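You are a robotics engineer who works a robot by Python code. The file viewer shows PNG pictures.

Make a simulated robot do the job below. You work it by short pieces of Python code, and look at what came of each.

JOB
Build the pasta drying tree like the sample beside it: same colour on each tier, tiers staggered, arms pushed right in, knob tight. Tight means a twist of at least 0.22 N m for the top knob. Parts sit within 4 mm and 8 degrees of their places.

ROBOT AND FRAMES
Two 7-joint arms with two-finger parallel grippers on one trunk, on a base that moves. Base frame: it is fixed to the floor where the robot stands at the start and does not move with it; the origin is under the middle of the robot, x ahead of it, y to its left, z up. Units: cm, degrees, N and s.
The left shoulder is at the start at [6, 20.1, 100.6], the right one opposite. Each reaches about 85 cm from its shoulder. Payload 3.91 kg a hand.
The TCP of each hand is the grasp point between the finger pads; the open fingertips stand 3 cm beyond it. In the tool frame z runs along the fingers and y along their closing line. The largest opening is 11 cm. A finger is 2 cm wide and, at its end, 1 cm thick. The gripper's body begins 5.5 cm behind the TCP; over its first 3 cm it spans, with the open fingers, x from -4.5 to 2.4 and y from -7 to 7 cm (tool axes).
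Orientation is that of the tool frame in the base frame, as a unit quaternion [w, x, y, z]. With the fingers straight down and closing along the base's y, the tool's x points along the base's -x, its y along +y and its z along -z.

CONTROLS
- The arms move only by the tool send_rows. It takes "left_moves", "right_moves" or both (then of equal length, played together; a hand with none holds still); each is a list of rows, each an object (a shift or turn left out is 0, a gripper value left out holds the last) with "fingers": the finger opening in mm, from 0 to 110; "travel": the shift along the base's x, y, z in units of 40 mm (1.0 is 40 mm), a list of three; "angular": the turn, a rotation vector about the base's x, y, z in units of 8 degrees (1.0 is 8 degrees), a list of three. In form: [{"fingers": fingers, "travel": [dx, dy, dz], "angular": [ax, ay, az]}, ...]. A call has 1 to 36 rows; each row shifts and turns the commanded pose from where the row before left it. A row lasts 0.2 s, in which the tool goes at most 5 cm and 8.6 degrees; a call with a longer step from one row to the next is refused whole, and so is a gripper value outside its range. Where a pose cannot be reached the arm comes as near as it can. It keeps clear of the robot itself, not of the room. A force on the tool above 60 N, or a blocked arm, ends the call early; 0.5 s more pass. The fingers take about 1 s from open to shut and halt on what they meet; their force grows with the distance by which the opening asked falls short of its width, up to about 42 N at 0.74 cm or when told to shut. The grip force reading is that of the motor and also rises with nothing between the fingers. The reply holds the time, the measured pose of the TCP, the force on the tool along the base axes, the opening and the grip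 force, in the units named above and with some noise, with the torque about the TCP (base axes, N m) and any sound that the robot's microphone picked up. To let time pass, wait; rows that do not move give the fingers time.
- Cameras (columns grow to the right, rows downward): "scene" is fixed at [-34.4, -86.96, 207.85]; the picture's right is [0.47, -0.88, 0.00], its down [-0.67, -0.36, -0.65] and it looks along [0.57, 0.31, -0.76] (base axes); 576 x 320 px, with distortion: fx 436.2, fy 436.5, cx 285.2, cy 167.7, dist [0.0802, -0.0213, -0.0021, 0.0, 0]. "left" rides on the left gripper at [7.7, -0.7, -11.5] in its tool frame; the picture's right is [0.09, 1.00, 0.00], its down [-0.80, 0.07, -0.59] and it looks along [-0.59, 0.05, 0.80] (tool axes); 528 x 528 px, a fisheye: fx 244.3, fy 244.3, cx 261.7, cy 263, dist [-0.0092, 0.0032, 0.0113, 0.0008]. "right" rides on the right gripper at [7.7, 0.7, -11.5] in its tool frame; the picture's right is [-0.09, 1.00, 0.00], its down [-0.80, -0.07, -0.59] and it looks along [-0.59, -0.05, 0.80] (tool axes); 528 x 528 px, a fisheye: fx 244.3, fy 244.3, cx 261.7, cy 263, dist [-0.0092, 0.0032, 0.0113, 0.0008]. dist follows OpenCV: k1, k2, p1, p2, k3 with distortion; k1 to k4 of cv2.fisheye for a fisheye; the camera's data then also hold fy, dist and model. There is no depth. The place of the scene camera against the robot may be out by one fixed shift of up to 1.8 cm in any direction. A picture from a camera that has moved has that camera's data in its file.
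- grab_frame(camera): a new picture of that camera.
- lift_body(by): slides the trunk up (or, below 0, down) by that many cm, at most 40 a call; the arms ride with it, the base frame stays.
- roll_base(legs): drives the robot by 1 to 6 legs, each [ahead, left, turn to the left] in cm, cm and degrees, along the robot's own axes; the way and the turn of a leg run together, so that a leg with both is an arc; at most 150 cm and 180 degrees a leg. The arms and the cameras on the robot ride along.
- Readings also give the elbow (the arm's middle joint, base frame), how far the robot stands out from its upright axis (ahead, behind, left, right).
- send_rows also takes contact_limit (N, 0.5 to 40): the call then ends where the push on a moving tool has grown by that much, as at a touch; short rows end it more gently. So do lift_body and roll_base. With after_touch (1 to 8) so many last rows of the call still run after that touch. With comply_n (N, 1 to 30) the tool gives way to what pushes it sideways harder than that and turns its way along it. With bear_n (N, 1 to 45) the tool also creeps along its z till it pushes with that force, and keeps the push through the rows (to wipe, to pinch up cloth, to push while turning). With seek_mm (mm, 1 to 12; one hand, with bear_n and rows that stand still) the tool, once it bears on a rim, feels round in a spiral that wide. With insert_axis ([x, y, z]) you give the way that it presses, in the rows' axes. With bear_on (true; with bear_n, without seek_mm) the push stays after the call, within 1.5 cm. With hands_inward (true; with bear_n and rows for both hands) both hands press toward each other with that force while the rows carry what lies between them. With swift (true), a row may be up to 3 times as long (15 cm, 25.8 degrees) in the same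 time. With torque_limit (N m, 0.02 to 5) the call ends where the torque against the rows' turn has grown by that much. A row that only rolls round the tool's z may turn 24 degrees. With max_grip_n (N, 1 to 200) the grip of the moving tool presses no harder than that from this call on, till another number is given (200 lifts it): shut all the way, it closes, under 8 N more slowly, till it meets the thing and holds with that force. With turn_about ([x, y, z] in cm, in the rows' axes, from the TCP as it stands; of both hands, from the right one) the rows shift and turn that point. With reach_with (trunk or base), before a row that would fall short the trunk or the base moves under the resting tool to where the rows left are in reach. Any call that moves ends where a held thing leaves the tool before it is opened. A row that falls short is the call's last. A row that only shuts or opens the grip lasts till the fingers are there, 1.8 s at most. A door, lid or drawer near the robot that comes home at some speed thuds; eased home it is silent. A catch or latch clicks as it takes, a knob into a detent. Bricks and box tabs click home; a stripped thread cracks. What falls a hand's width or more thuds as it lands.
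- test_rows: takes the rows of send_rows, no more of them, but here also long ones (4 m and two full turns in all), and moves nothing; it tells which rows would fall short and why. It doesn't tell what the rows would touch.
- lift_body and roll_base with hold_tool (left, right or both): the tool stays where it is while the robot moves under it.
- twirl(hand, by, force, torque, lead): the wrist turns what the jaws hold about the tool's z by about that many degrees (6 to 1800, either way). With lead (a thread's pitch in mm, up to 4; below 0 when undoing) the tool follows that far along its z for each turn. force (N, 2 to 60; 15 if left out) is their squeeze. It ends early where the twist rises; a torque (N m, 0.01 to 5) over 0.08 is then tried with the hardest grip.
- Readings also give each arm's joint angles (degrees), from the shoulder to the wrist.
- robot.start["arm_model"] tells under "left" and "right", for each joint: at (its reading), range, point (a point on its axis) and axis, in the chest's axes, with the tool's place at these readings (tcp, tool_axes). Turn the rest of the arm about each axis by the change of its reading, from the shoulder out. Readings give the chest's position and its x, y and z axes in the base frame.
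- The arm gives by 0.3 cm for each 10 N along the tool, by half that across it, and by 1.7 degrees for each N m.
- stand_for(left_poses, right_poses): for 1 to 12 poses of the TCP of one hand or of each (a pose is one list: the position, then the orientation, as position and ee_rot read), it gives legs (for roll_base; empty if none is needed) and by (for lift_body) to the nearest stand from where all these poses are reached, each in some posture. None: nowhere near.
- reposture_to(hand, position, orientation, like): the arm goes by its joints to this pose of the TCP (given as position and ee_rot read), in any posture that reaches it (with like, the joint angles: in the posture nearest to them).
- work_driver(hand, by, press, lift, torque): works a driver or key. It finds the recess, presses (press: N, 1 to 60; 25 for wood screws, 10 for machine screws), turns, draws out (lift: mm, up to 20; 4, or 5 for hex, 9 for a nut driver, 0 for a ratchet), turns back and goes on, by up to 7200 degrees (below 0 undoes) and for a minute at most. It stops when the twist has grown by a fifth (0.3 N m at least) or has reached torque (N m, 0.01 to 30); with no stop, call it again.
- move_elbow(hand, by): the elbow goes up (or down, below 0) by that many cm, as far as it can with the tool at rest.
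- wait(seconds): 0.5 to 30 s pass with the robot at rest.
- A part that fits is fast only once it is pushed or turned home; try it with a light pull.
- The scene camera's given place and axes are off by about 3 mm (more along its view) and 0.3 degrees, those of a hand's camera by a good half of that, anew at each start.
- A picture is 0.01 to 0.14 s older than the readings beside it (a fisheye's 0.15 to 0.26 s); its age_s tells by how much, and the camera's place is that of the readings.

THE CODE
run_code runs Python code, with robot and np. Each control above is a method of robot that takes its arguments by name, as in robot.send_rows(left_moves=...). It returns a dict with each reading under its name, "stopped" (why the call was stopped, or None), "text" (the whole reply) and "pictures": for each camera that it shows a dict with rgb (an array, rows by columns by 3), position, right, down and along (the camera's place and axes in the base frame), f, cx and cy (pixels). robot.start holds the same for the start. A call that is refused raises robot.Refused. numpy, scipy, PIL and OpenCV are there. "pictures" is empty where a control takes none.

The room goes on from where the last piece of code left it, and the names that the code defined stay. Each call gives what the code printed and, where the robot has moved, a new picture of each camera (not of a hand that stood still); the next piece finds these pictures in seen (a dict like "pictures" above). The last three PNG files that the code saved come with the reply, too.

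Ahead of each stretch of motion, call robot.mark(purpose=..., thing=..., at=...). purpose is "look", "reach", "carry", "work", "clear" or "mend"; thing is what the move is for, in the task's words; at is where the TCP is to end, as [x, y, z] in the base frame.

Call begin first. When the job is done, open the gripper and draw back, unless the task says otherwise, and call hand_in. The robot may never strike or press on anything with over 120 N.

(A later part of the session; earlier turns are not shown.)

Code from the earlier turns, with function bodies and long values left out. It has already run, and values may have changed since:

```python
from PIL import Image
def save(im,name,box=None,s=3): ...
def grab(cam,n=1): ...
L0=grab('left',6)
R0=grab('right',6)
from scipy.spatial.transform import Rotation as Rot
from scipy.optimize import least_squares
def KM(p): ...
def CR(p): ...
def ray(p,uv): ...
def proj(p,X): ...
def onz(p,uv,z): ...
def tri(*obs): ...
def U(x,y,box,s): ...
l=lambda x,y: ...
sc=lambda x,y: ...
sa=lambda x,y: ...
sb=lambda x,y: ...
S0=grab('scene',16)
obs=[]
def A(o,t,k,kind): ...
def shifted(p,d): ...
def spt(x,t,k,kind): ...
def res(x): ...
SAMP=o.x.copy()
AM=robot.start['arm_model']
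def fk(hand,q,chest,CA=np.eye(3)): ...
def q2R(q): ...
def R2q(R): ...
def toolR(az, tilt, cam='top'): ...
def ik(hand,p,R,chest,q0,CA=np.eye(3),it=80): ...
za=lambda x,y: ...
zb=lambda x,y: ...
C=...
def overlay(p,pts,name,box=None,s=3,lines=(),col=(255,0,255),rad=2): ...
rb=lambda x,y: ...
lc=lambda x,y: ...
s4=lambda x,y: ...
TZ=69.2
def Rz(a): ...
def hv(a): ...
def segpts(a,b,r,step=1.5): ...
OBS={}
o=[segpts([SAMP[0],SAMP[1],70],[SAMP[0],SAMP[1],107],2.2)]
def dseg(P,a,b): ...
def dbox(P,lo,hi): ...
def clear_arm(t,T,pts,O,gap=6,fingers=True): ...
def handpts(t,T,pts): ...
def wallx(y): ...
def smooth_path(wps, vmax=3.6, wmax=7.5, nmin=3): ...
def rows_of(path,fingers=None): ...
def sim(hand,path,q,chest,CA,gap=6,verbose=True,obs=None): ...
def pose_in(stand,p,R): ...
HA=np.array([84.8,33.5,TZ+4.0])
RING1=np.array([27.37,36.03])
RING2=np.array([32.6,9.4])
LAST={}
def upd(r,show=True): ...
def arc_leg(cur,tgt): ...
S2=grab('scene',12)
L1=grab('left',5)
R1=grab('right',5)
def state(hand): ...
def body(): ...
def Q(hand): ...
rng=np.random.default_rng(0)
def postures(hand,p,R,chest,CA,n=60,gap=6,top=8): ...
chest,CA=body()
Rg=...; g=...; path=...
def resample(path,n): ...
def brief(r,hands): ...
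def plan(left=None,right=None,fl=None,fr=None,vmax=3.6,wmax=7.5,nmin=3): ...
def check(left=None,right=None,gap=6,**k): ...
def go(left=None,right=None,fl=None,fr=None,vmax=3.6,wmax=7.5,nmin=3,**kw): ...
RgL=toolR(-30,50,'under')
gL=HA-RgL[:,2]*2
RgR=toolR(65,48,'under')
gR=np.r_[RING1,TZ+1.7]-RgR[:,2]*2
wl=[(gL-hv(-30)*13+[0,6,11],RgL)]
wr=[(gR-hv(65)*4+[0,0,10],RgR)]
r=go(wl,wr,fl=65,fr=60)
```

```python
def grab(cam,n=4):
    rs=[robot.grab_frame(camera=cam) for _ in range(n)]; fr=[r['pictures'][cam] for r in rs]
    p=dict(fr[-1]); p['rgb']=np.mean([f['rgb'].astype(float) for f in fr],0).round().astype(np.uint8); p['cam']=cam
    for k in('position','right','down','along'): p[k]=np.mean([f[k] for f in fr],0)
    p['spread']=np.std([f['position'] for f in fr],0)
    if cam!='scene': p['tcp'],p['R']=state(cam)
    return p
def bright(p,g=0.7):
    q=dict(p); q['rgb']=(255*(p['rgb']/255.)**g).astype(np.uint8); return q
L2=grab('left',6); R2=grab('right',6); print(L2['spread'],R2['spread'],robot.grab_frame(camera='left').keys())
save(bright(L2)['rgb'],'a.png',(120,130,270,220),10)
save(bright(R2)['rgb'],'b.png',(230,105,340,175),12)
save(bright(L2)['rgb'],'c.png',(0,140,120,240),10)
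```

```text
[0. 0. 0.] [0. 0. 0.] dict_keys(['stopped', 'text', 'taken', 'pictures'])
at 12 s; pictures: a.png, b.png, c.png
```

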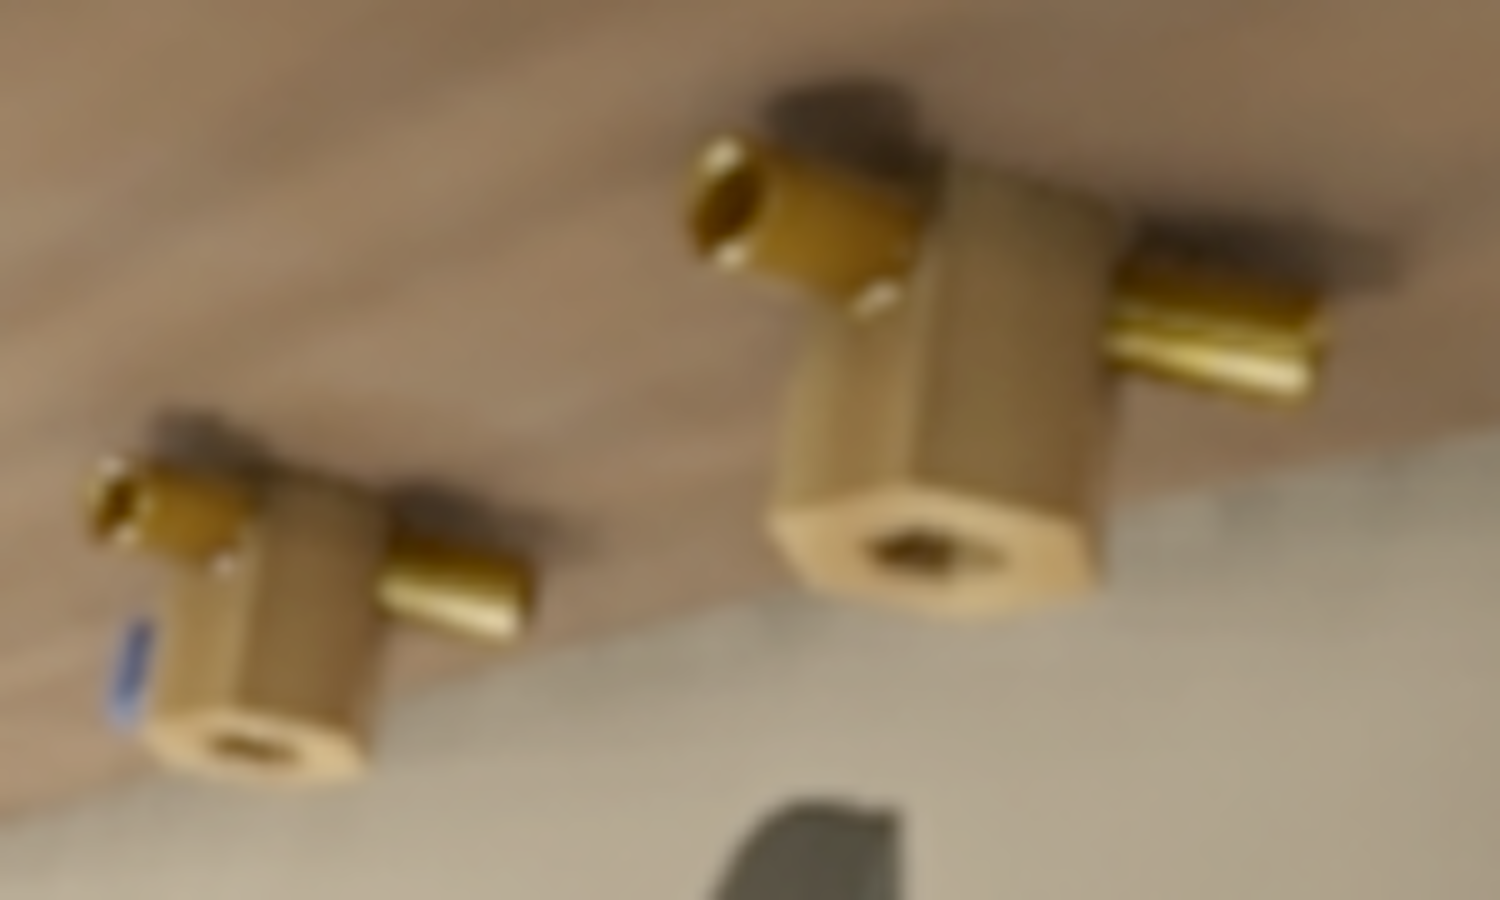

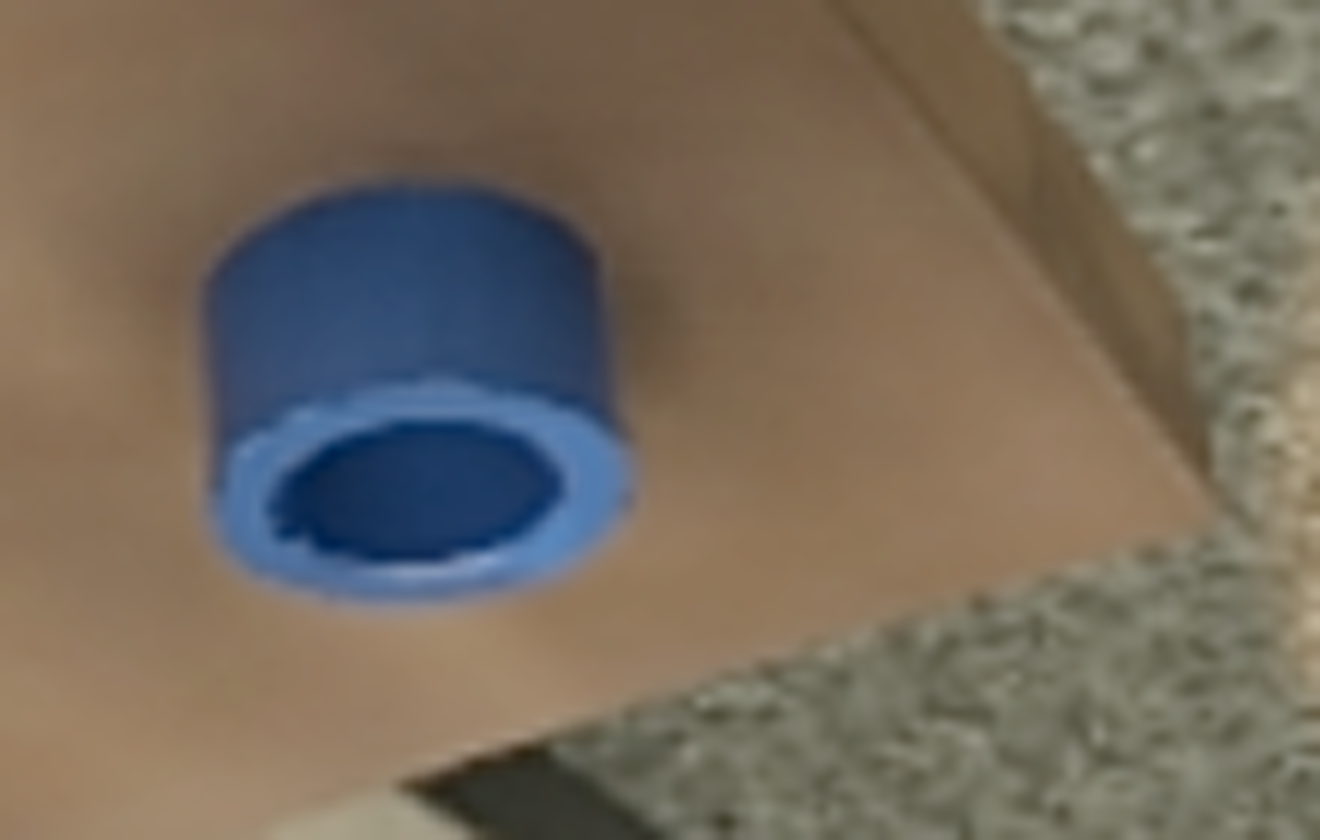

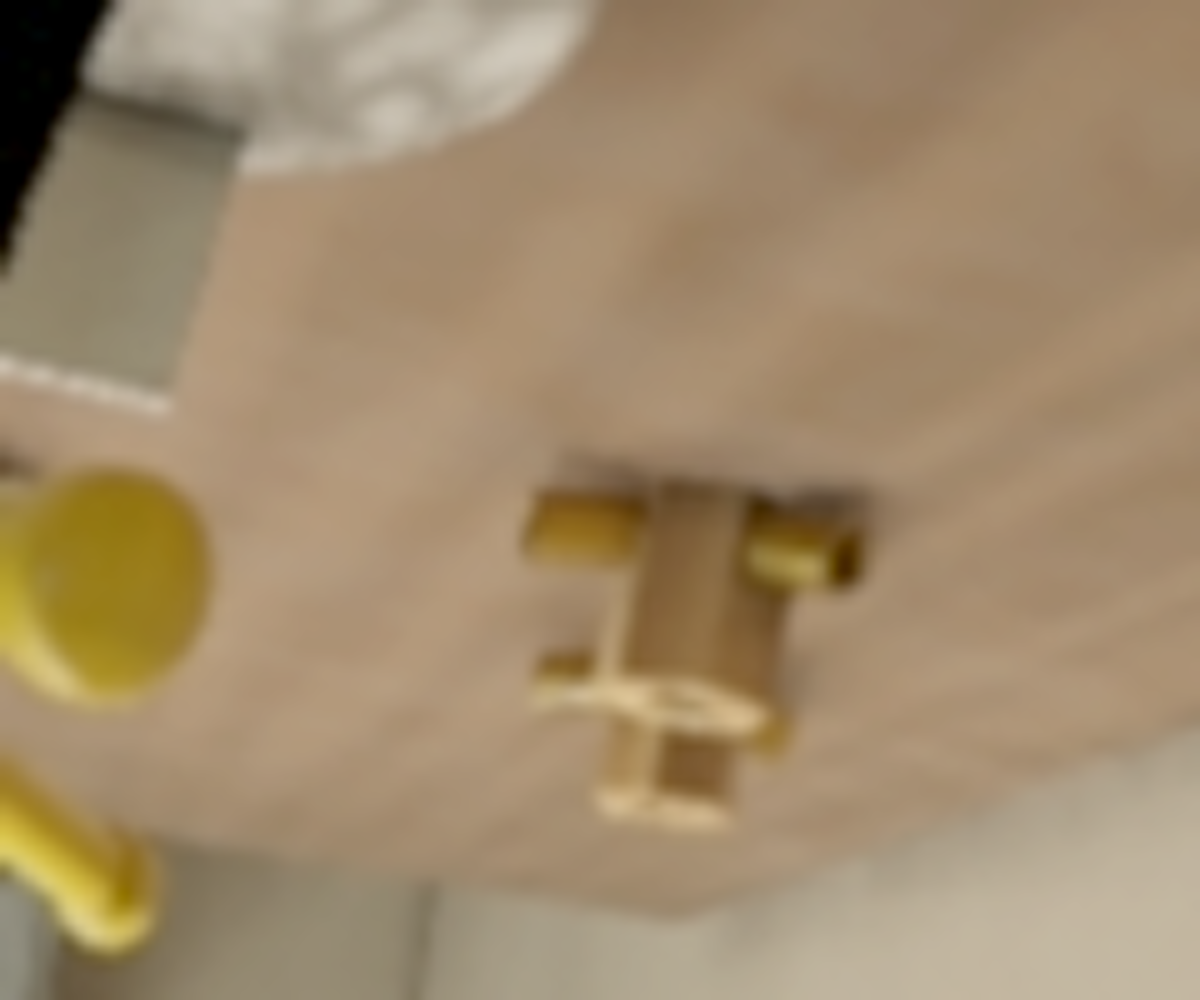

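```python
for p,c in((S0,'scene'),(S2,'scene'),(L0,'left'),(L1,'left'),(R0,'right'),(R1,'right')): p['cam']=c
CAL={c:np.zeros(6) for c in('scene','left','right')}
def cal(p,c=None):
    c=CAL[p['cam']] if c is None else c
    M=CR(p); q=dict(p); q['position']=np.array(p['position'])+M@c[:3]; M2=M@Rot.from_rotvec(np.radians(c[3:])).as_matrix()
    q['right'],q['down'],q['along']=M2.T; return q
l2=lambda x,y:(L2,U(x,y,(120,130),10)); l2c=lambda x,y:(L2,U(x,y,(0,140),10)); r2=lambda x,y:(R2,U(x,y,(230,105),12))
r1=lambda x,y:(R1,U(x,y,(410,180),6)); s2=lambda x,y:(S2,U(x,y,(60,115),6)); r0c=lambda x,y:(R0,U(x,y,(430,290),10))
sza=lambda x,y:(S0,za(x,y)); szb=lambda x,y:(S0,zb(x,y))
def hubpt(h,G,kind,k):
    x,y,yaw=h; tz,H,AF,z0,m=G[:5]
    if kind=='top': return np.array([x,y,tz+H])
    if kind in('vt','vb'): return np.array([x,y,tz+(H if kind=='vt' else 0)])+hv(yaw+30+60*k)*AF/np.sqrt(3)
    if kind=='m': return np.array([x,y,tz+z0+m*np.sin(np.radians(10))])+hv(yaw+120*k)*m*np.cos(np.radians(10))
# hub yaw = azimuth of socket 0
HO=[('a','top',0,l2(935,553)),('a','m',0,l2(725,205)),('a','vt',-1,l2(905,487)),('a','vt',0,l2(768,518)),('a','vt',-2,l2(1083,520)),('a','vt',-3,l2(1100,585)),('a','vb',-1,l2(950,160)),('a','vb',-2,l2(1122,205)),('a','m',2,l2(1322,345)),
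('b','top',0,l2(255,748)),('b','m',0,l2(113,503)),('b','vt',-1,l2(232,708)),('b','vt',0,l2(143,728)),('b','vt',-2,l2(358,735)),('b','vb',-1,l2(272,468)),('b','m',2,l2(530,597)),
('c','top',0,l2c(682,700)),('c','m',2,l2c(848,557)),('d','top',0,l2c(665,806)),
('a','top',0,sza(243,228)),('a','m',0,sza(160,425)),('a','m',1,sza(455,325)),('b','top',0,sza(865,408)),('b','m',0,sza(745,597)),('b','m',1,sza(1072,515)),
('c','m',0,szb(190,500)),('c','m',1,szb(530,357)),('d','top',0,szb(1046,363)),('d','m',0,szb(1048,630)),('d','m',1,szb(1255,380)),('d','m',2,szb(845,380)),
('a','top',0,r0c(577,447)),('b','top',0,r0c(270,563)),('a','m',0,r0c(592,315))]
PO={'ring1':[l(1264,170),r2(420,492),s2(147,371),r1(606,198)],'ring2':[l(665,257),r(1436,128),s2(525,462),r1(178,536)],
'corner':[l(1416,97),r2(1217,518),s2(24,405),r1(675,35)],'ptop':[r0c(222,1305),szb(322,232)],'collar':[l(140,655),s2(1146,385)],'knob':[l(908,195),s2(356,425),r1(378,386)]}
obs2=obs+[(R1,np.array(r1(*u)[1]),t,k,'t') for u,t,k in[((469,745),0,0),((598,833),0,4),((302,1073),1,1),((480,1104),1,3),((685,957),2,0),((306,1324),2,2),((356,1409),3,1)]]
PN=list(PO); P0=dict(ring1=[27.4,36,71.3],ring2=[32.6,9.4,71.3],corner=[22,43,69.3],ptop=[51.4,-26.4,106.2],collar=[51.4,-26.4,80],knob=[30,20.8,72])
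def unpack(x):
    return dict(scene=x[0:6],left=x[6:12],right=x[12:18]),x[18:29],x[29:34],dict(zip('abcd',x[34:46].reshape(4,3))),dict(zip(PN,x[46:].reshape(-1,3)))
def res(x):
    C,SP,G,H,PP=unpack(x); out=[]; cache={}
    def pj(p,X):
        if id(p) not in cache: cache[id(p)]=cal(p,C[p['cam']])
        return proj(cache[id(p)],X)[0]
    for p,uv,t,k,kind in obs2: out+=list(pj(p,spt(SP,t,k,kind))-uv)
    for h,kind,k,(p,uv) in HO: out+=list(pj(p,hubpt(H[h],G,kind,k))-uv)
    for n in PN:
        for p,uv in PO[n]: out+=list(pj(p,PP[n])-uv)
    s=.5
    return np.r_[out,s*C['scene']/[1.2,1.2,1.2,.3,.3,.3],s*C['left']/[.13,.13,.13,.15,.15,.15],s*C['right']/[.13,.13,.13,.15,.15,.15],(PP['corner'][2]-G[0])*20,(PP['ring1'][2]-PP['ring2'][2])*20]
x0=np.r_[np.zeros(18),SAMP[:11],69.2,5,3.6,1,4.7,84.8,33.5,180,86.7,15.5,170,78.2,-6.7,183,82.7,-22.7,209,np.concatenate([P0[n] for n in PN])]
o=least_squares(res,x0,loss='soft_l1',f_scale=.7); C,SP,G,HUB,PP=unpack(o.x); sd=unpack(np.sqrt(np.diag(np.linalg.inv(o.jac.T@o.jac)))*.5)
print(o.fun.std(),np.abs(o.fun).max()); print(C,SP,G,HUB,PP,sep='\n'); print(sd)
print(o.fun[2*len(obs2):2*len(obs2)+2*len(HO)].reshape(-1,2).T)
for p in (L2,R2): print(p['R'].T@(p['position']-p['tcp']), (p['R'].T@CR(p)).T.round(4).tolist())
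```

```text
Traceback (most recent call last):
  File "code16", line 23, in <module>
    PO={'ring1':[l(1264,170),r2(420,492),s2(147,371),r1(606,198)],'ring2':[l(665,257),r(1436,128),s2(525,462),r1(178,536)],
                                                                                      ~^^^^^^^^^^
TypeError: 'dict' object is not callable
at 12 s; pictures: none, as the robot has not moved
```

```python
r0=lambda x,y:(R0,U(x,y,(150,190),4))
PO={'ring1':[l(1264,170),r2(420,492),s2(147,371),r1(606,198)],'ring2':[l(665,257),r0(1436,128),s2(525,462),r1(178,536)],
'corner':[l(1416,97),r2(1217,518),s2(24,405),r1(675,35)],'ptop':[r0c(222,1305),szb(322,232)],'collar':[l(140,655),s2(1146,385)],'knob':[l(908,195),s2(356,425),r1(378,386)]}
obs2=obs+[(R1,np.array(r1(*u)[1]),t,k,'t') for u,t,k in[((469,745),0,0),((598,833),0,4),((302,1073),1,1),((480,1104),1,3),((685,957),2,0),((306,1324),2,2),((356,1409),3,1)]]
PN=list(PO); P0=dict(ring1=[27.4,36,71.3],ring2=[32.6,9.4,71.3],corner=[22,43,69.3],ptop=[51.4,-26.4,106.2],collar=[51.4,-26.4,80],knob=[30,20.8,72])
def unpack(x):
    return dict(scene=x[0:6],left=x[6:12],right=x[12:18]),x[18:29],x[29:34],dict(zip('abcd',x[34:46].reshape(4,3))),dict(zip(PN,x[46:].reshape(-1,3)))
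def res(x):
    C,SP,G,H,PP=unpack(x); out=[]; cache={}
    def pj(p,X):
        if id(p) not in cache: cache[id(p)]=cal(p,C[p['cam']])
        return proj(cache[id(p)],X)[0]
    for p,uv,t,k,kind in obs2: out+=list(pj(p,spt(SP,t,k,kind))-uv)
    for h,kind,k,(p,uv) in HO: out+=list(pj(p,hubpt(H[h],G,kind,k))-uv)
    for n in PN:
        for p,uv in PO[n]: out+=list(pj(p,PP[n])-uv)
    s=.5
    return np.r_[out,s*C['scene']/[1.2,1.2,1.2,.3,.3,.3],s*C['left']/[.13,.13,.13,.15,.15,.15],s*C['right']/[.13,.13,.13,.15,.15,.15],(PP['corner'][2]-G[0])*20,(PP['ring1'][2]-PP['ring2'][2])*20]
x0=np.r_[np.zeros(18),SAMP[:11],69.2,5,3.6,1,4.7,84.8,33.5,180,86.7,15.5,170,78.2,-6.7,183,82.7,-22.7,209,np.concatenate([P0[n] for n in PN])]
o=least_squares(res,x0,loss='soft_l1',f_scale=.7); C,SP,G,HUB,PP=unpack(o.x); sd=unpack(np.sqrt(np.diag(np.linalg.inv(o.jac.T@o.jac)))*.5)
print(o.fun.std(),np.abs(o.fun).max()); print(C,SP,G,HUB,PP,sep='\n'); print(sd)
print(o.fun[2*len(obs2):2*len(obs2)+2*len(HO)].reshape(-1,2).T)
print(o.fun[2*len(obs2)+2*len(HO):-20].reshape(-1,2).T)
for p in (L2,R2): print(p['R'].T@(p['position']-p['tcp']), (p['R'].T@CR(p)).T.round(4).tolist())
```

```text
0.341951106709975 1.113250785527498
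{'scene': array([ 0.59,  0.34, -0.23, -0.  ,  0.03,  0.42]), 'left': array([ 0.08, -0.09, -0.05, -0.  , -0.03,  0.06]), 'right': array([-0.28,  0.13,  0.  , -0.25, -0.04,  0.08])}
[ 55.45  20.45 184.81   9.41  80.91   7.05  13.28  15.7   18.28  20.74   4.9 ]
[69.84  4.85  4.26  0.7   4.99]
{'a': array([ 84.27,  32.49, 183.73]), 'b': array([ 86.08,  14.31, 170.8 ]), 'c': array([ 77.13,  -8.01, 180.95]), 'd': array([ 81.83, -24.03, 207.77])}
{'ring1': array([27.16, 36.26, 71.8 ]), 'ring2': array([32.73,  9.4 , 71.79]), 'corner': array([22.25, 43.19, 69.84]), 'ptop': array([ 50.99, -27.32, 106.59]), 'collar': array([ 51.37, -26.93,  79.95]), 'knob': array([29.88, 20.84, 72.15])}
({'scene': array([0.45, 0.51, 0.48, 0.15, 0.15, 0.13]), 'left': array([0.11, 0.11, 0.09, 0.11, 0.12, 0.1 ]), 'right': array([0.11, 0.12, 0.1 , 0.12, 0.1 , 0.09])}, array([0.12, 0.12, 0.18, 0.47, 0.16, 0.04, 0.09, 0.08, 0.09, 0.11, 0.08]), array([0.11, 0.06, 0.07, 0.08, 0.05]), {'a': array([0.13, 0.16, 0.96]), 'b': array([0.12, 0.21, 1.56]), 'c': array([0.14, 0.26, 1.99]), 'd': array([0.17, 0.27, 1.86])}, {'ring1': array([0.11, 0.13, 0.13]), 'ring2': array([0.12, 0.12, 0.13]), 'corner': array([0.1 , 0.14, 0.11]), 'ptop': array([0.31, 0.26, 0.15]), 'collar': array([0.19, 0.23, 0.21]), 'knob': array([0.13, 0.11, 0.19])})
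[[ 0.51 -0.1  -0.23  0.11 -0.34  0.46  0.3  -0.18 -0.48  0.59 -0.05 -0.31 -0.2  -0.58  0.54  0.21 -0.34  0.16  0.05 -0.04  0.12  0.06  0.1   0.36
  -0.06 -0.   -0.06  0.04 -0.05 -0.59  0.49  0.2   0.18 -0.06]
 [-0.12 -0.82 -0.64 -0.17  0.08  0.32  0.12  0.16  0.57  0.04 -0.22  0.22 -0.39  0.12 -0.39  0.48  0.03  0.22  0.17 -0.03  0.76 -0.64 -0.19  0.46
   0.16  0.11 -0.42 -0.26  0.01  0.18  0.22  0.14  0.15  0.22]]
[[ 0.34 -0.18 -0.14 -0.15 -0.16  0.71  0.05 -0.02 -0.56  0.03 -0.4  -0.49  0.04  0.08 -0.   -0.05 -0.07 -0.09 -0.03]
 [ 0.06 -0.21  0.12 -0.24 -0.24  0.43 -0.14  0.12  0.2   0.36 -0.23 -0.58 -0.01 -0.01  0.08  0.12  0.05 -0.12 -0.12]]
[  7.64  -0.52 -11.32] [[0.0875, 0.9962, -0.0002], [-0.8012, 0.0702, -0.5942], [-0.5919, 0.0522, 0.8043]]
[  7.78   0.6  -11.43] [[-0.0877, 0.9961, -0.002], [-0.8011, -0.0717, -0.5942], [-0.5921, -0.0505, 0.8043]]
at 12 s; pictures: none, as the robot has not moved
```

```python
CAL.update(C); TZ=69.84; SAMP[:11]=SP
def mount(h):
    s=-1 if h=='left' else 1
    pit=np.radians(36.5); M=np.array([[0,1,0],[-np.cos(pit),0,-np.sin(pit)],[-np.sin(pit),0,np.cos(pit)]]).T
    return Rz(5*s)@np.array([7.7,0,-11.5]),Rz(5*s)@M
def tcp_from_cam(p,h):
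    m,M=mount(h); R=CR(p)@M.T; return p['position']-R@m,R
for i in range(4):
    rr=upd(robot.wait(seconds=0.5),False)
    for h in('left','right'):
        p=robot.grab_frame(camera=h)['pictures'][h]; t,R=tcp_from_cam(p,h); t2,R2_=state(h)
        print(h,t,t2,np.degrees(Rot.from_matrix(R@R2_.T).as_rotvec()),p['along'].tolist(),rr[h+'_wrist_force'])
```

```text
left [72.3  46.73 85.56] [72.08 46.66 85.66] [-0.06 -0.03  0.12] [0.8876, -0.4552, -0.0702] [0.1, -0.1, -0.3]
right [25.03 31.   82.18] [25.   31.04 82.31] [ 0.03  0.01 -0.07] [0.4693, 0.8777, -0.0968] [0.0, 0.9, 0.3]
left [72.3  46.73 85.56] [72.08 46.66 85.66] [-0.06 -0.03  0.12] [0.8876, -0.4552, -0.0702] [-0.5, 0.7, -0.6]
right [25.03 31.01 82.18] [25.   31.04 82.31] [ 0.04  0.02 -0.07] [0.4693, 0.8778, -0.0968] [-0.4, -0.5, -0.4]
left [72.3  46.73 85.56] [72.08 46.66 85.66] [-0.06 -0.03  0.12] [0.8876, -0.4551, -0.0702] [0.6, -0.5, 0.7]
right [25.03 31.01 82.18] [25.   31.04 82.31] [ 0.04  0.02 -0.07] [0.4693, 0.8778, -0.0968] [0.7, 0.5, -0.3]
left [72.3  46.73 85.56] [72.08 46.66 85.66] [-0.06 -0.03  0.12] [0.8876, -0.4551, -0.0702] [-0.8, -0.5, 0.4]
right [25.03 31.   82.18] [25.   31.04 82.31] [ 0.04  0.01 -0.07] [0.4693, 0.8778, -0.0968] [0.0, 0.8, 0.7]
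at 14 s; pictures: scene
```

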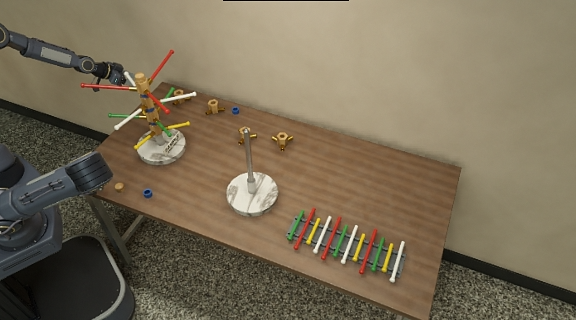

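```python
def fingerlines(p,h,gap):
    t,R=tcp_from_cam(p,h); L=[]
    for s in(-1,1):
        L.append(t+np.array([[1,s*gap/2,-3],[1,s*gap/2,3],[-1,s*gap/2,3],[-1,s*gap/2,-3]])@R.T)
    return L
a=overlay(cal(bright(L2)),[],None,(170,195,350,285),7,fingerlines(L2,'left',6.54))
b=overlay(cal(bright(R2)),[],None,(170,195,350,285),7,fingerlines(R2,'right',5.96))
Image.fromarray(np.vstack([a,b])).save('a.png')
a=overlay(cal(bright(L0)),[],None,(130,195,390,285),6,fingerlines(L0,'left',10.98))
b=overlay(cal(bright(R0)),[],None,(130,195,390,285),6,fingerlines(R0,'right',10.99))
Image.fromarray(np.vstack([a,b])).save('b.png')
```

```text
at 14 s; pictures: a.png, b.png
```

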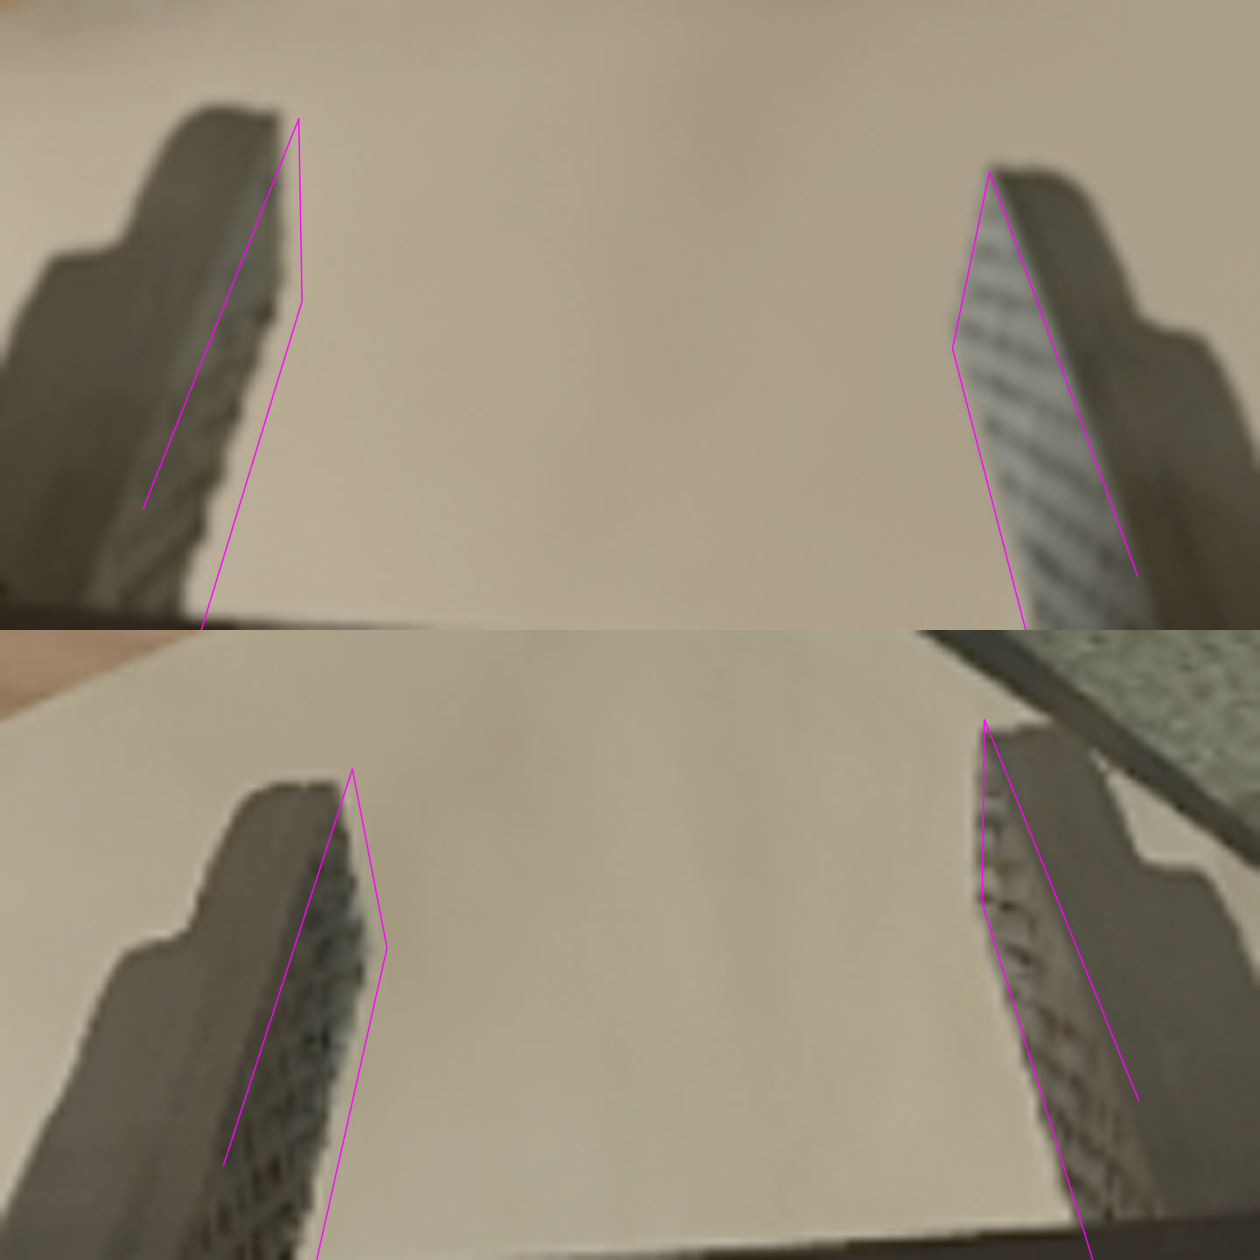

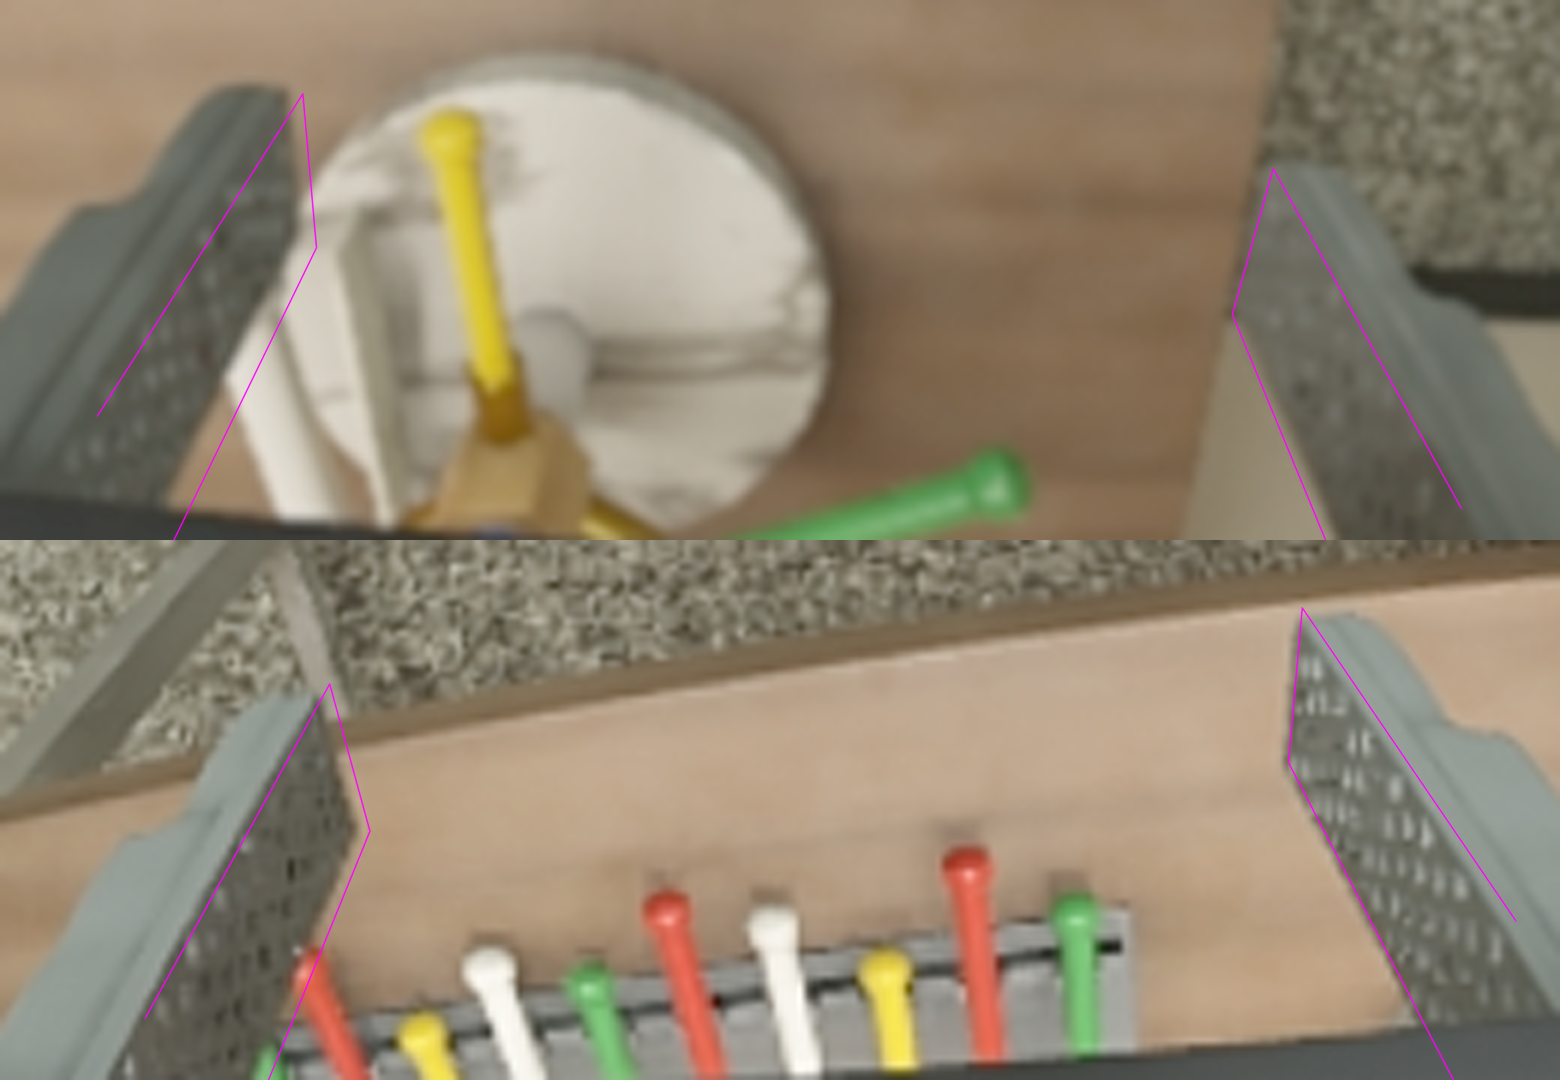

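```python
FO=[(L2,6.54,(1,-1),U(279,112,(170,195),7)),(L2,6.54,(1,1),U(990,166,(170,195),7)),(L2,6.54,(-1,-1),U(280,298,(170,195),7)),(L2,6.54,(-1,1),U(952,345,(170,195),7)),
(R2,5.96,(1,-1),U(336,153,(170,195),7)),(R2,5.96,(1,1),U(982,99,(170,195),7)),(R2,5.96,(-1,-1),U(364,322,(170,195),7)),(R2,5.96,(-1,1),U(978,275,(170,195),7)),
(L0,10.98,(1,-1),U(289,91,(130,195),6)),(L0,10.98,(1,1),U(1270,165,(130,195),6)),(R0,10.99,(1,-1),U(318,155,(130,195),6)),(R0,10.99,(1,1),U(1300,77,(130,195),6)),(R0,10.99,(-1,-1),U(357,290,(130,195),6)),(R0,10.99,(-1,1),U(1285,222,(130,195),6))]
def res2(x):
    out=[];C=unpack(x[:-2])[0]
    for p,g,(sx,sy),uv in FO:
        t,R=tcp_from_cam(p,p['cam']); out+=list(proj(cal(p,C[p['cam']]),t+R@[sx*x[-1],sy*(g/2+x[-2]),3])[0]-uv)
    return np.r_[res(x[:-2]),out]
o=least_squares(res2,np.r_[o.x[:46+3*len(PN)],0,1],loss='soft_l1',f_scale=.7); C,SP,G,HUB,PP=unpack(o.x[:-2]); XB=o.x.copy()
print(o.x[-2:],o.fun[-28:]); print(C,SP,G,HUB,PP,sep='\n'); CAL.update(C); TZ=G[0]; SAMP[:11]=SP
CP={}
def state(hand,fresh=False):
    key=(LAST['clock'],)
    if fresh or CP.get(hand,(None,))[0]!=key:
        CP[hand]=(key,tcp_from_cam(robot.grab_frame(camera=hand)['pictures'][hand],hand))
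    t,R=CP[hand][1]; return t.copy(),R.copy()
o_=[segpts([SAMP[0],SAMP[1],70],[SAMP[0],SAMP[1],107],2.4)]
for t in range(4):
    for k in range(t%2,6,2): o_.append(segpts([SAMP[0],SAMP[1],SAMP[4]+7*t],spt(SAMP,t,k,'t'),0.9))
OBS['sample']=np.vstack(o_); POST=PP['collar'][:2].copy(); OBS['post']=segpts([*POST,70],[*POST,106],1.2)
azL=HUB['a'][2]-210; RgL=toolR(azL,50,'under'); gL=np.r_[HUB['a'][:2],TZ+4.0]-RgL[:,2]*2
gR=np.r_[PP['ring1'][:2],TZ+1.75]-RgR[:,2]*2
wl=[(gL-hv(azL)*4+[0,0,4],RgL)]; wr=[(gR-hv(65)*1.5+[0,0,3.5],RgR)]
check(wl,wr)
rr=go(wl,wr)
```

```text
[0.09 0.97] [ 0.04  0.5  -0.31  0.59  0.48 -0.74 -0.   -0.47 -0.2  -0.48 -0.04 -0.09  0.74 -0.07  0.25  0.1  -0.3   0.05  0.27  0.32 -0.21 -0.38 -0.11 -0.28
 -0.11  0.69  0.16  0.41]
{'scene': array([ 0.39,  0.29, -0.36, -0.  ,  0.09,  0.38]), 'left': array([ 0.17, -0.01, -0.02,  0.12, -0.02,  0.04]), 'right': array([-0.16,  0.05, -0.07, -0.31, -0.11,  0.06])}
[ 55.45  20.55 184.82   9.47  80.87   7.06  13.28  15.71  18.29  20.7    4.9 ]
[69.82  4.86  4.25  0.71  5.  ]
{'a': array([ 84.33,  32.55, 183.72]), 'b': array([ 86.12,  14.39, 170.86]), 'c': array([ 77.17,  -7.94, 181.01]), 'd': array([ 81.88, -23.97, 207.8 ])}
{'ring1': array([27.11, 36.35, 71.71]), 'ring2': array([32.74,  9.47, 71.71]), 'corner': array([22.18, 43.24, 69.82]), 'ptop': array([ 50.97, -27.19, 106.6 ]), 'collar': array([ 51.4 , -26.85,  79.92]), 'knob': array([29.87, 20.92, 72.13])}
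left 7 rows ikerr 0.0 {'sample': (0.8, 'fore', 7), 'post': (59.5, 'body', 7), 'table': (7.7, '', 7), 'wall': (11.8, '', 7)} q [ 10.  67.  -5.  58.  -4.   3. -15.] elbow [ 42.87  52.57 111.2 ]
right 7 rows ikerr 0.0 {'sample': (9.2, 'body', 0), 'post': (36.7, 'up', 7), 'table': (5.5, '', 7), 'wall': (62.4, '', 6)} q [  26.   73.   41.  129.   48.  -16. -147.] elbow [ 12.11  -6.63 104.96]
every row is in reach
t16.8 l p[78.99 35.01 79.08] F[-0.1 -0.1  0.1] T[ 0.01 -0.05  0.02] gap 6.54 gf 0 q[ 10  66  -5  59  -4   2 -16] el[ 42  52 112] | r p[25.7  33.75 76.57] F[-0.2 -0.3 -0.2] T[ 0.03 -0.04  0.  ] gap 5.96 gf 0 q[  26   74   42  129   47  -17 -146] el[ 12  -7 105] |  chest z 100.77
   > left joints allow a turn about the tool's z of: [220.0, -260.0]
   > right joints allow a turn about the tool's z of: [360.0, -190.0]
   err left [-0.16  0.02 -0.09] [ 0.08 -0.06 -0.07]
   err right [-0.27  0.02  0.14] [ 0.19  0.07 -0.22]
at 17 s; pictures: scene, right, left
```

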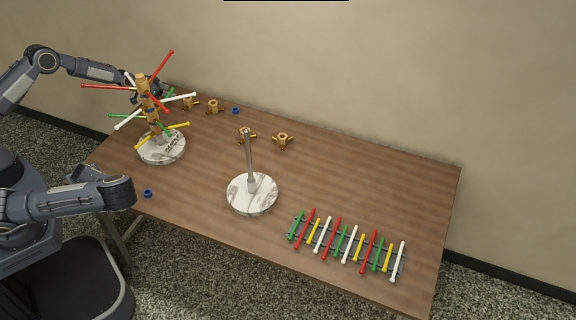

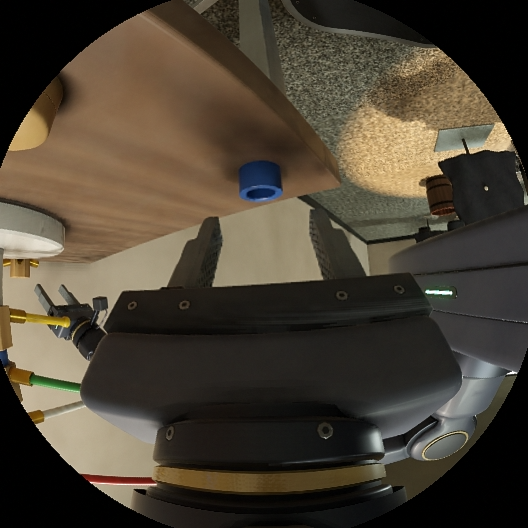

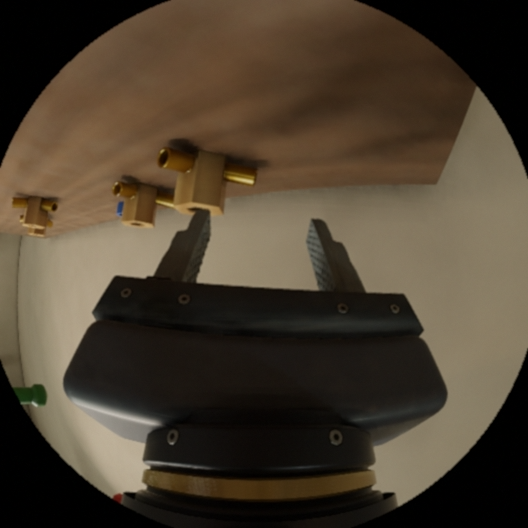

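```python
S3=grab('scene',8); L3=grab('left',6); R3=grab('right',6)
a=overlay(cal(S2),[],None,(70,40,250,170),5); b=overlay(cal(S3),[],None,(70,40,250,170),5)
Image.fromarray(np.hstack([a,b])).save('a.png')
def hublines(h,G=G,z=None):
    g=np.array(G); 
    if z is not None: g[0]=z
    L=[np.array([hubpt(h,g,'vt',k) for k in range(7)]),np.array([hubpt(h,g,'vb',k) for k in range(7)])]
    L+=[np.array([hubpt(h,g,'vt',k),hubpt(h,g,'vb',k)]) for k in range(6)]
    L+=[np.array([[h[0],h[1],g[0]+g[3]],hubpt(h,g,'m',k)]) for k in range(3)]
    return L
overlay(cal(bright(L3)),[],'b.png',(0,120,330,260),4,sum([hublines(HUB[k]) for k in 'abcd'],[]))
save(bright(R3)['rgb'],'c.png',(0,230,140,500),5)
print(rr['text'])
```

```text
clock: 16.8
left_position: [78.99, 35.01, 79.08]
left_ee_rot: [0.412, 0.208, 0.882, -0.097]
left_wrist_force: [-0.1, -0.1, 0.1]
left_ft_torque: [0.01, -0.05, 0.02]
left_finger_gap: 6.54
left_gripper_force: 0.1
left_joint angles: [10.5, 66.2, -4.8, 59.3, -4.0, 1.7, -16.0]
left_elbow: [42.36, 52.46, 111.57]
right_position: [25.7, 33.75, 76.57]
right_ee_rot: [0.343, -0.49, 0.771, 0.219]
right_wrist_force: [-0.2, -0.3, -0.2]
right_ft_torque: [0.03, -0.04, 0.0]
right_finger_gap: 5.96
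right_gripper_force: 0.0
right_joint angles: [26.1, 73.8, 41.5, 129.3, 47.1, -16.6, -146.1]
right_elbow: [11.94, -6.8, 104.75]
left joints allow a turn about the tool's z of: [220.0, -260.0]
right joints allow a turn about the tool's z of: [360.0, -190.0]
trunk travel left (down, up): [-45.0, 14.0]
robot x, y, heading: [-3.26, 41.92, -26.3]
stands out: [79.9, 28.7, 36.5, 44.5]
chest position: [-2.98, 41.73, 100.77]
chest axes: [[0.897, -0.442, -0.0026], [0.442, 0.897, -0.0002], [0.0024, -0.0009, 1.0]]
stops so far: 1
at 17 s; pictures: a.png, b.png, c.png
```

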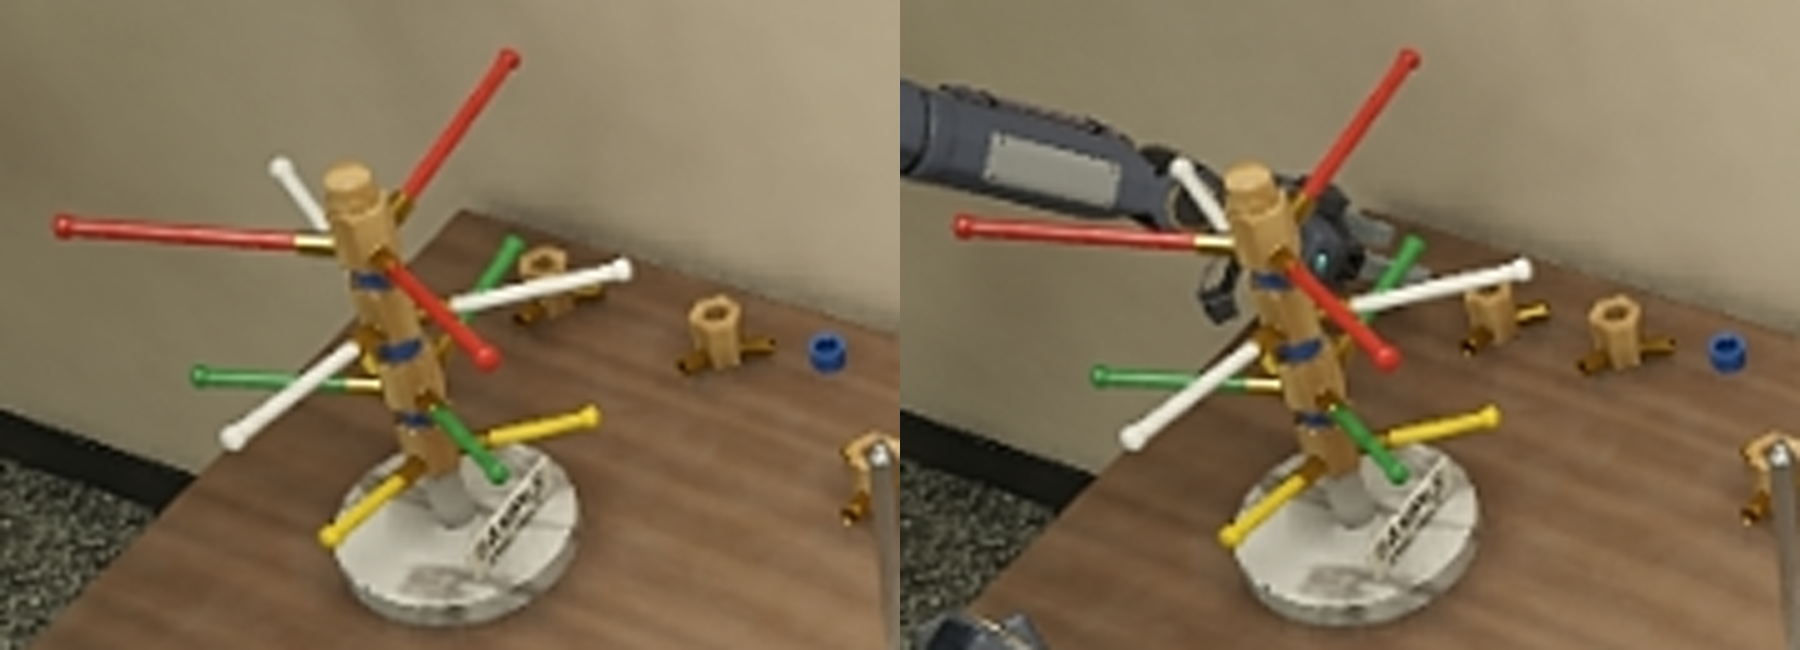

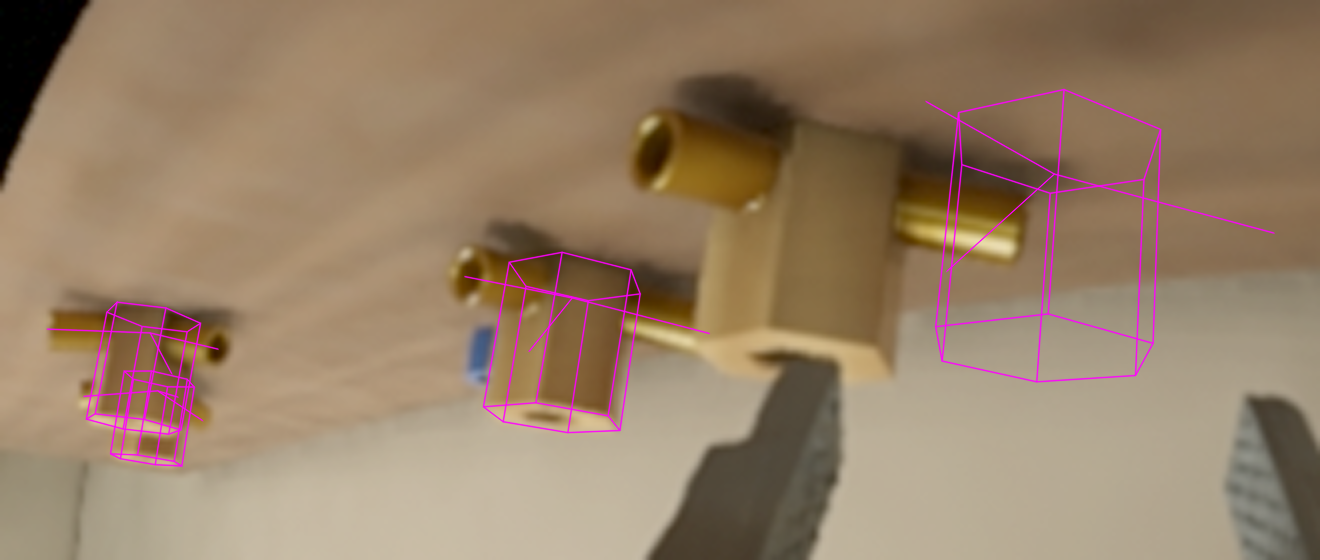

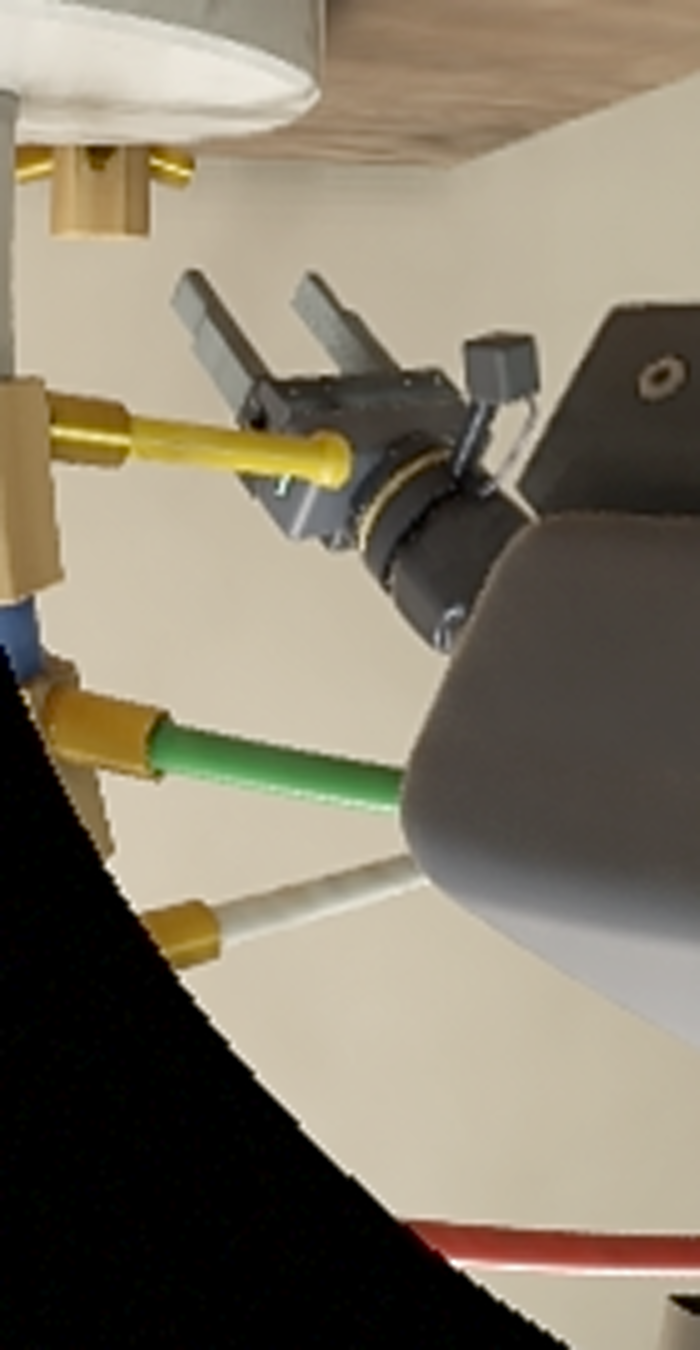

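```python
def fit_hub(ob,h0,G=G,freez=False):
    def f(x):
        g=np.array(G); 
        if freez: g[0]=x[3]
        return np.concatenate([proj(cal(p),hubpt(x[:3],g,kind,k))[0]-uv for kind,k,(p,uv) in ob])
    o=least_squares(f,list(h0)+([G[0]] if freez else []),loss='soft_l1'); print('fit',o.x,'res',o.fun); return o.x
l3=lambda x,y:(L3,U(x,y,(0,120),4)); s3=lambda x,y:(S3,U(x-900,y,(70,40),5))
ha=fit_hub([('m',0,l3(652,151)),('m',2,l3(1021,232)),('vb',-1,l3(795,123)),('vb',-2,l3(903,140)),('vt',-1,l3(766,326)),('vt',0,l3(694,342)),('vt',-2,l3(882,346)),('m',0,s3(1469,346)),('m',1,s3(1545,311))],[84,27,195])
HUB['a']=ha
overlay(cal(bright(L3)),[],'b.png',(140,130,280,230),9,hublines(ha))
def ringlines(c,z0,r=1.5,h=1.95,ri=1.0):
    a=np.linspace(0,2*np.pi,40); cc=lambda r,z:np.c_[c[0]+r*np.cos(a),c[1]+r*np.sin(a),np.full(40,z)]
    return [cc(r,z0),cc(r,z0+h),cc(ri,z0+h)]
overlay(cal(bright(R3)),[],'a.png',(200,140,330,240),9,ringlines(PP['ring1'],TZ))
```

```text
fit [ 83.5   26.88 188.21] res [-0.2  -0.18  0.74 -0.12  0.89 -0.76 -0.1   1.14 -0.04  0.24 -0.3   0.44 -0.95  0.04 -0.19  0.15  0.2  -0.7 ]
at 17 s; pictures: b.png, a.png
```

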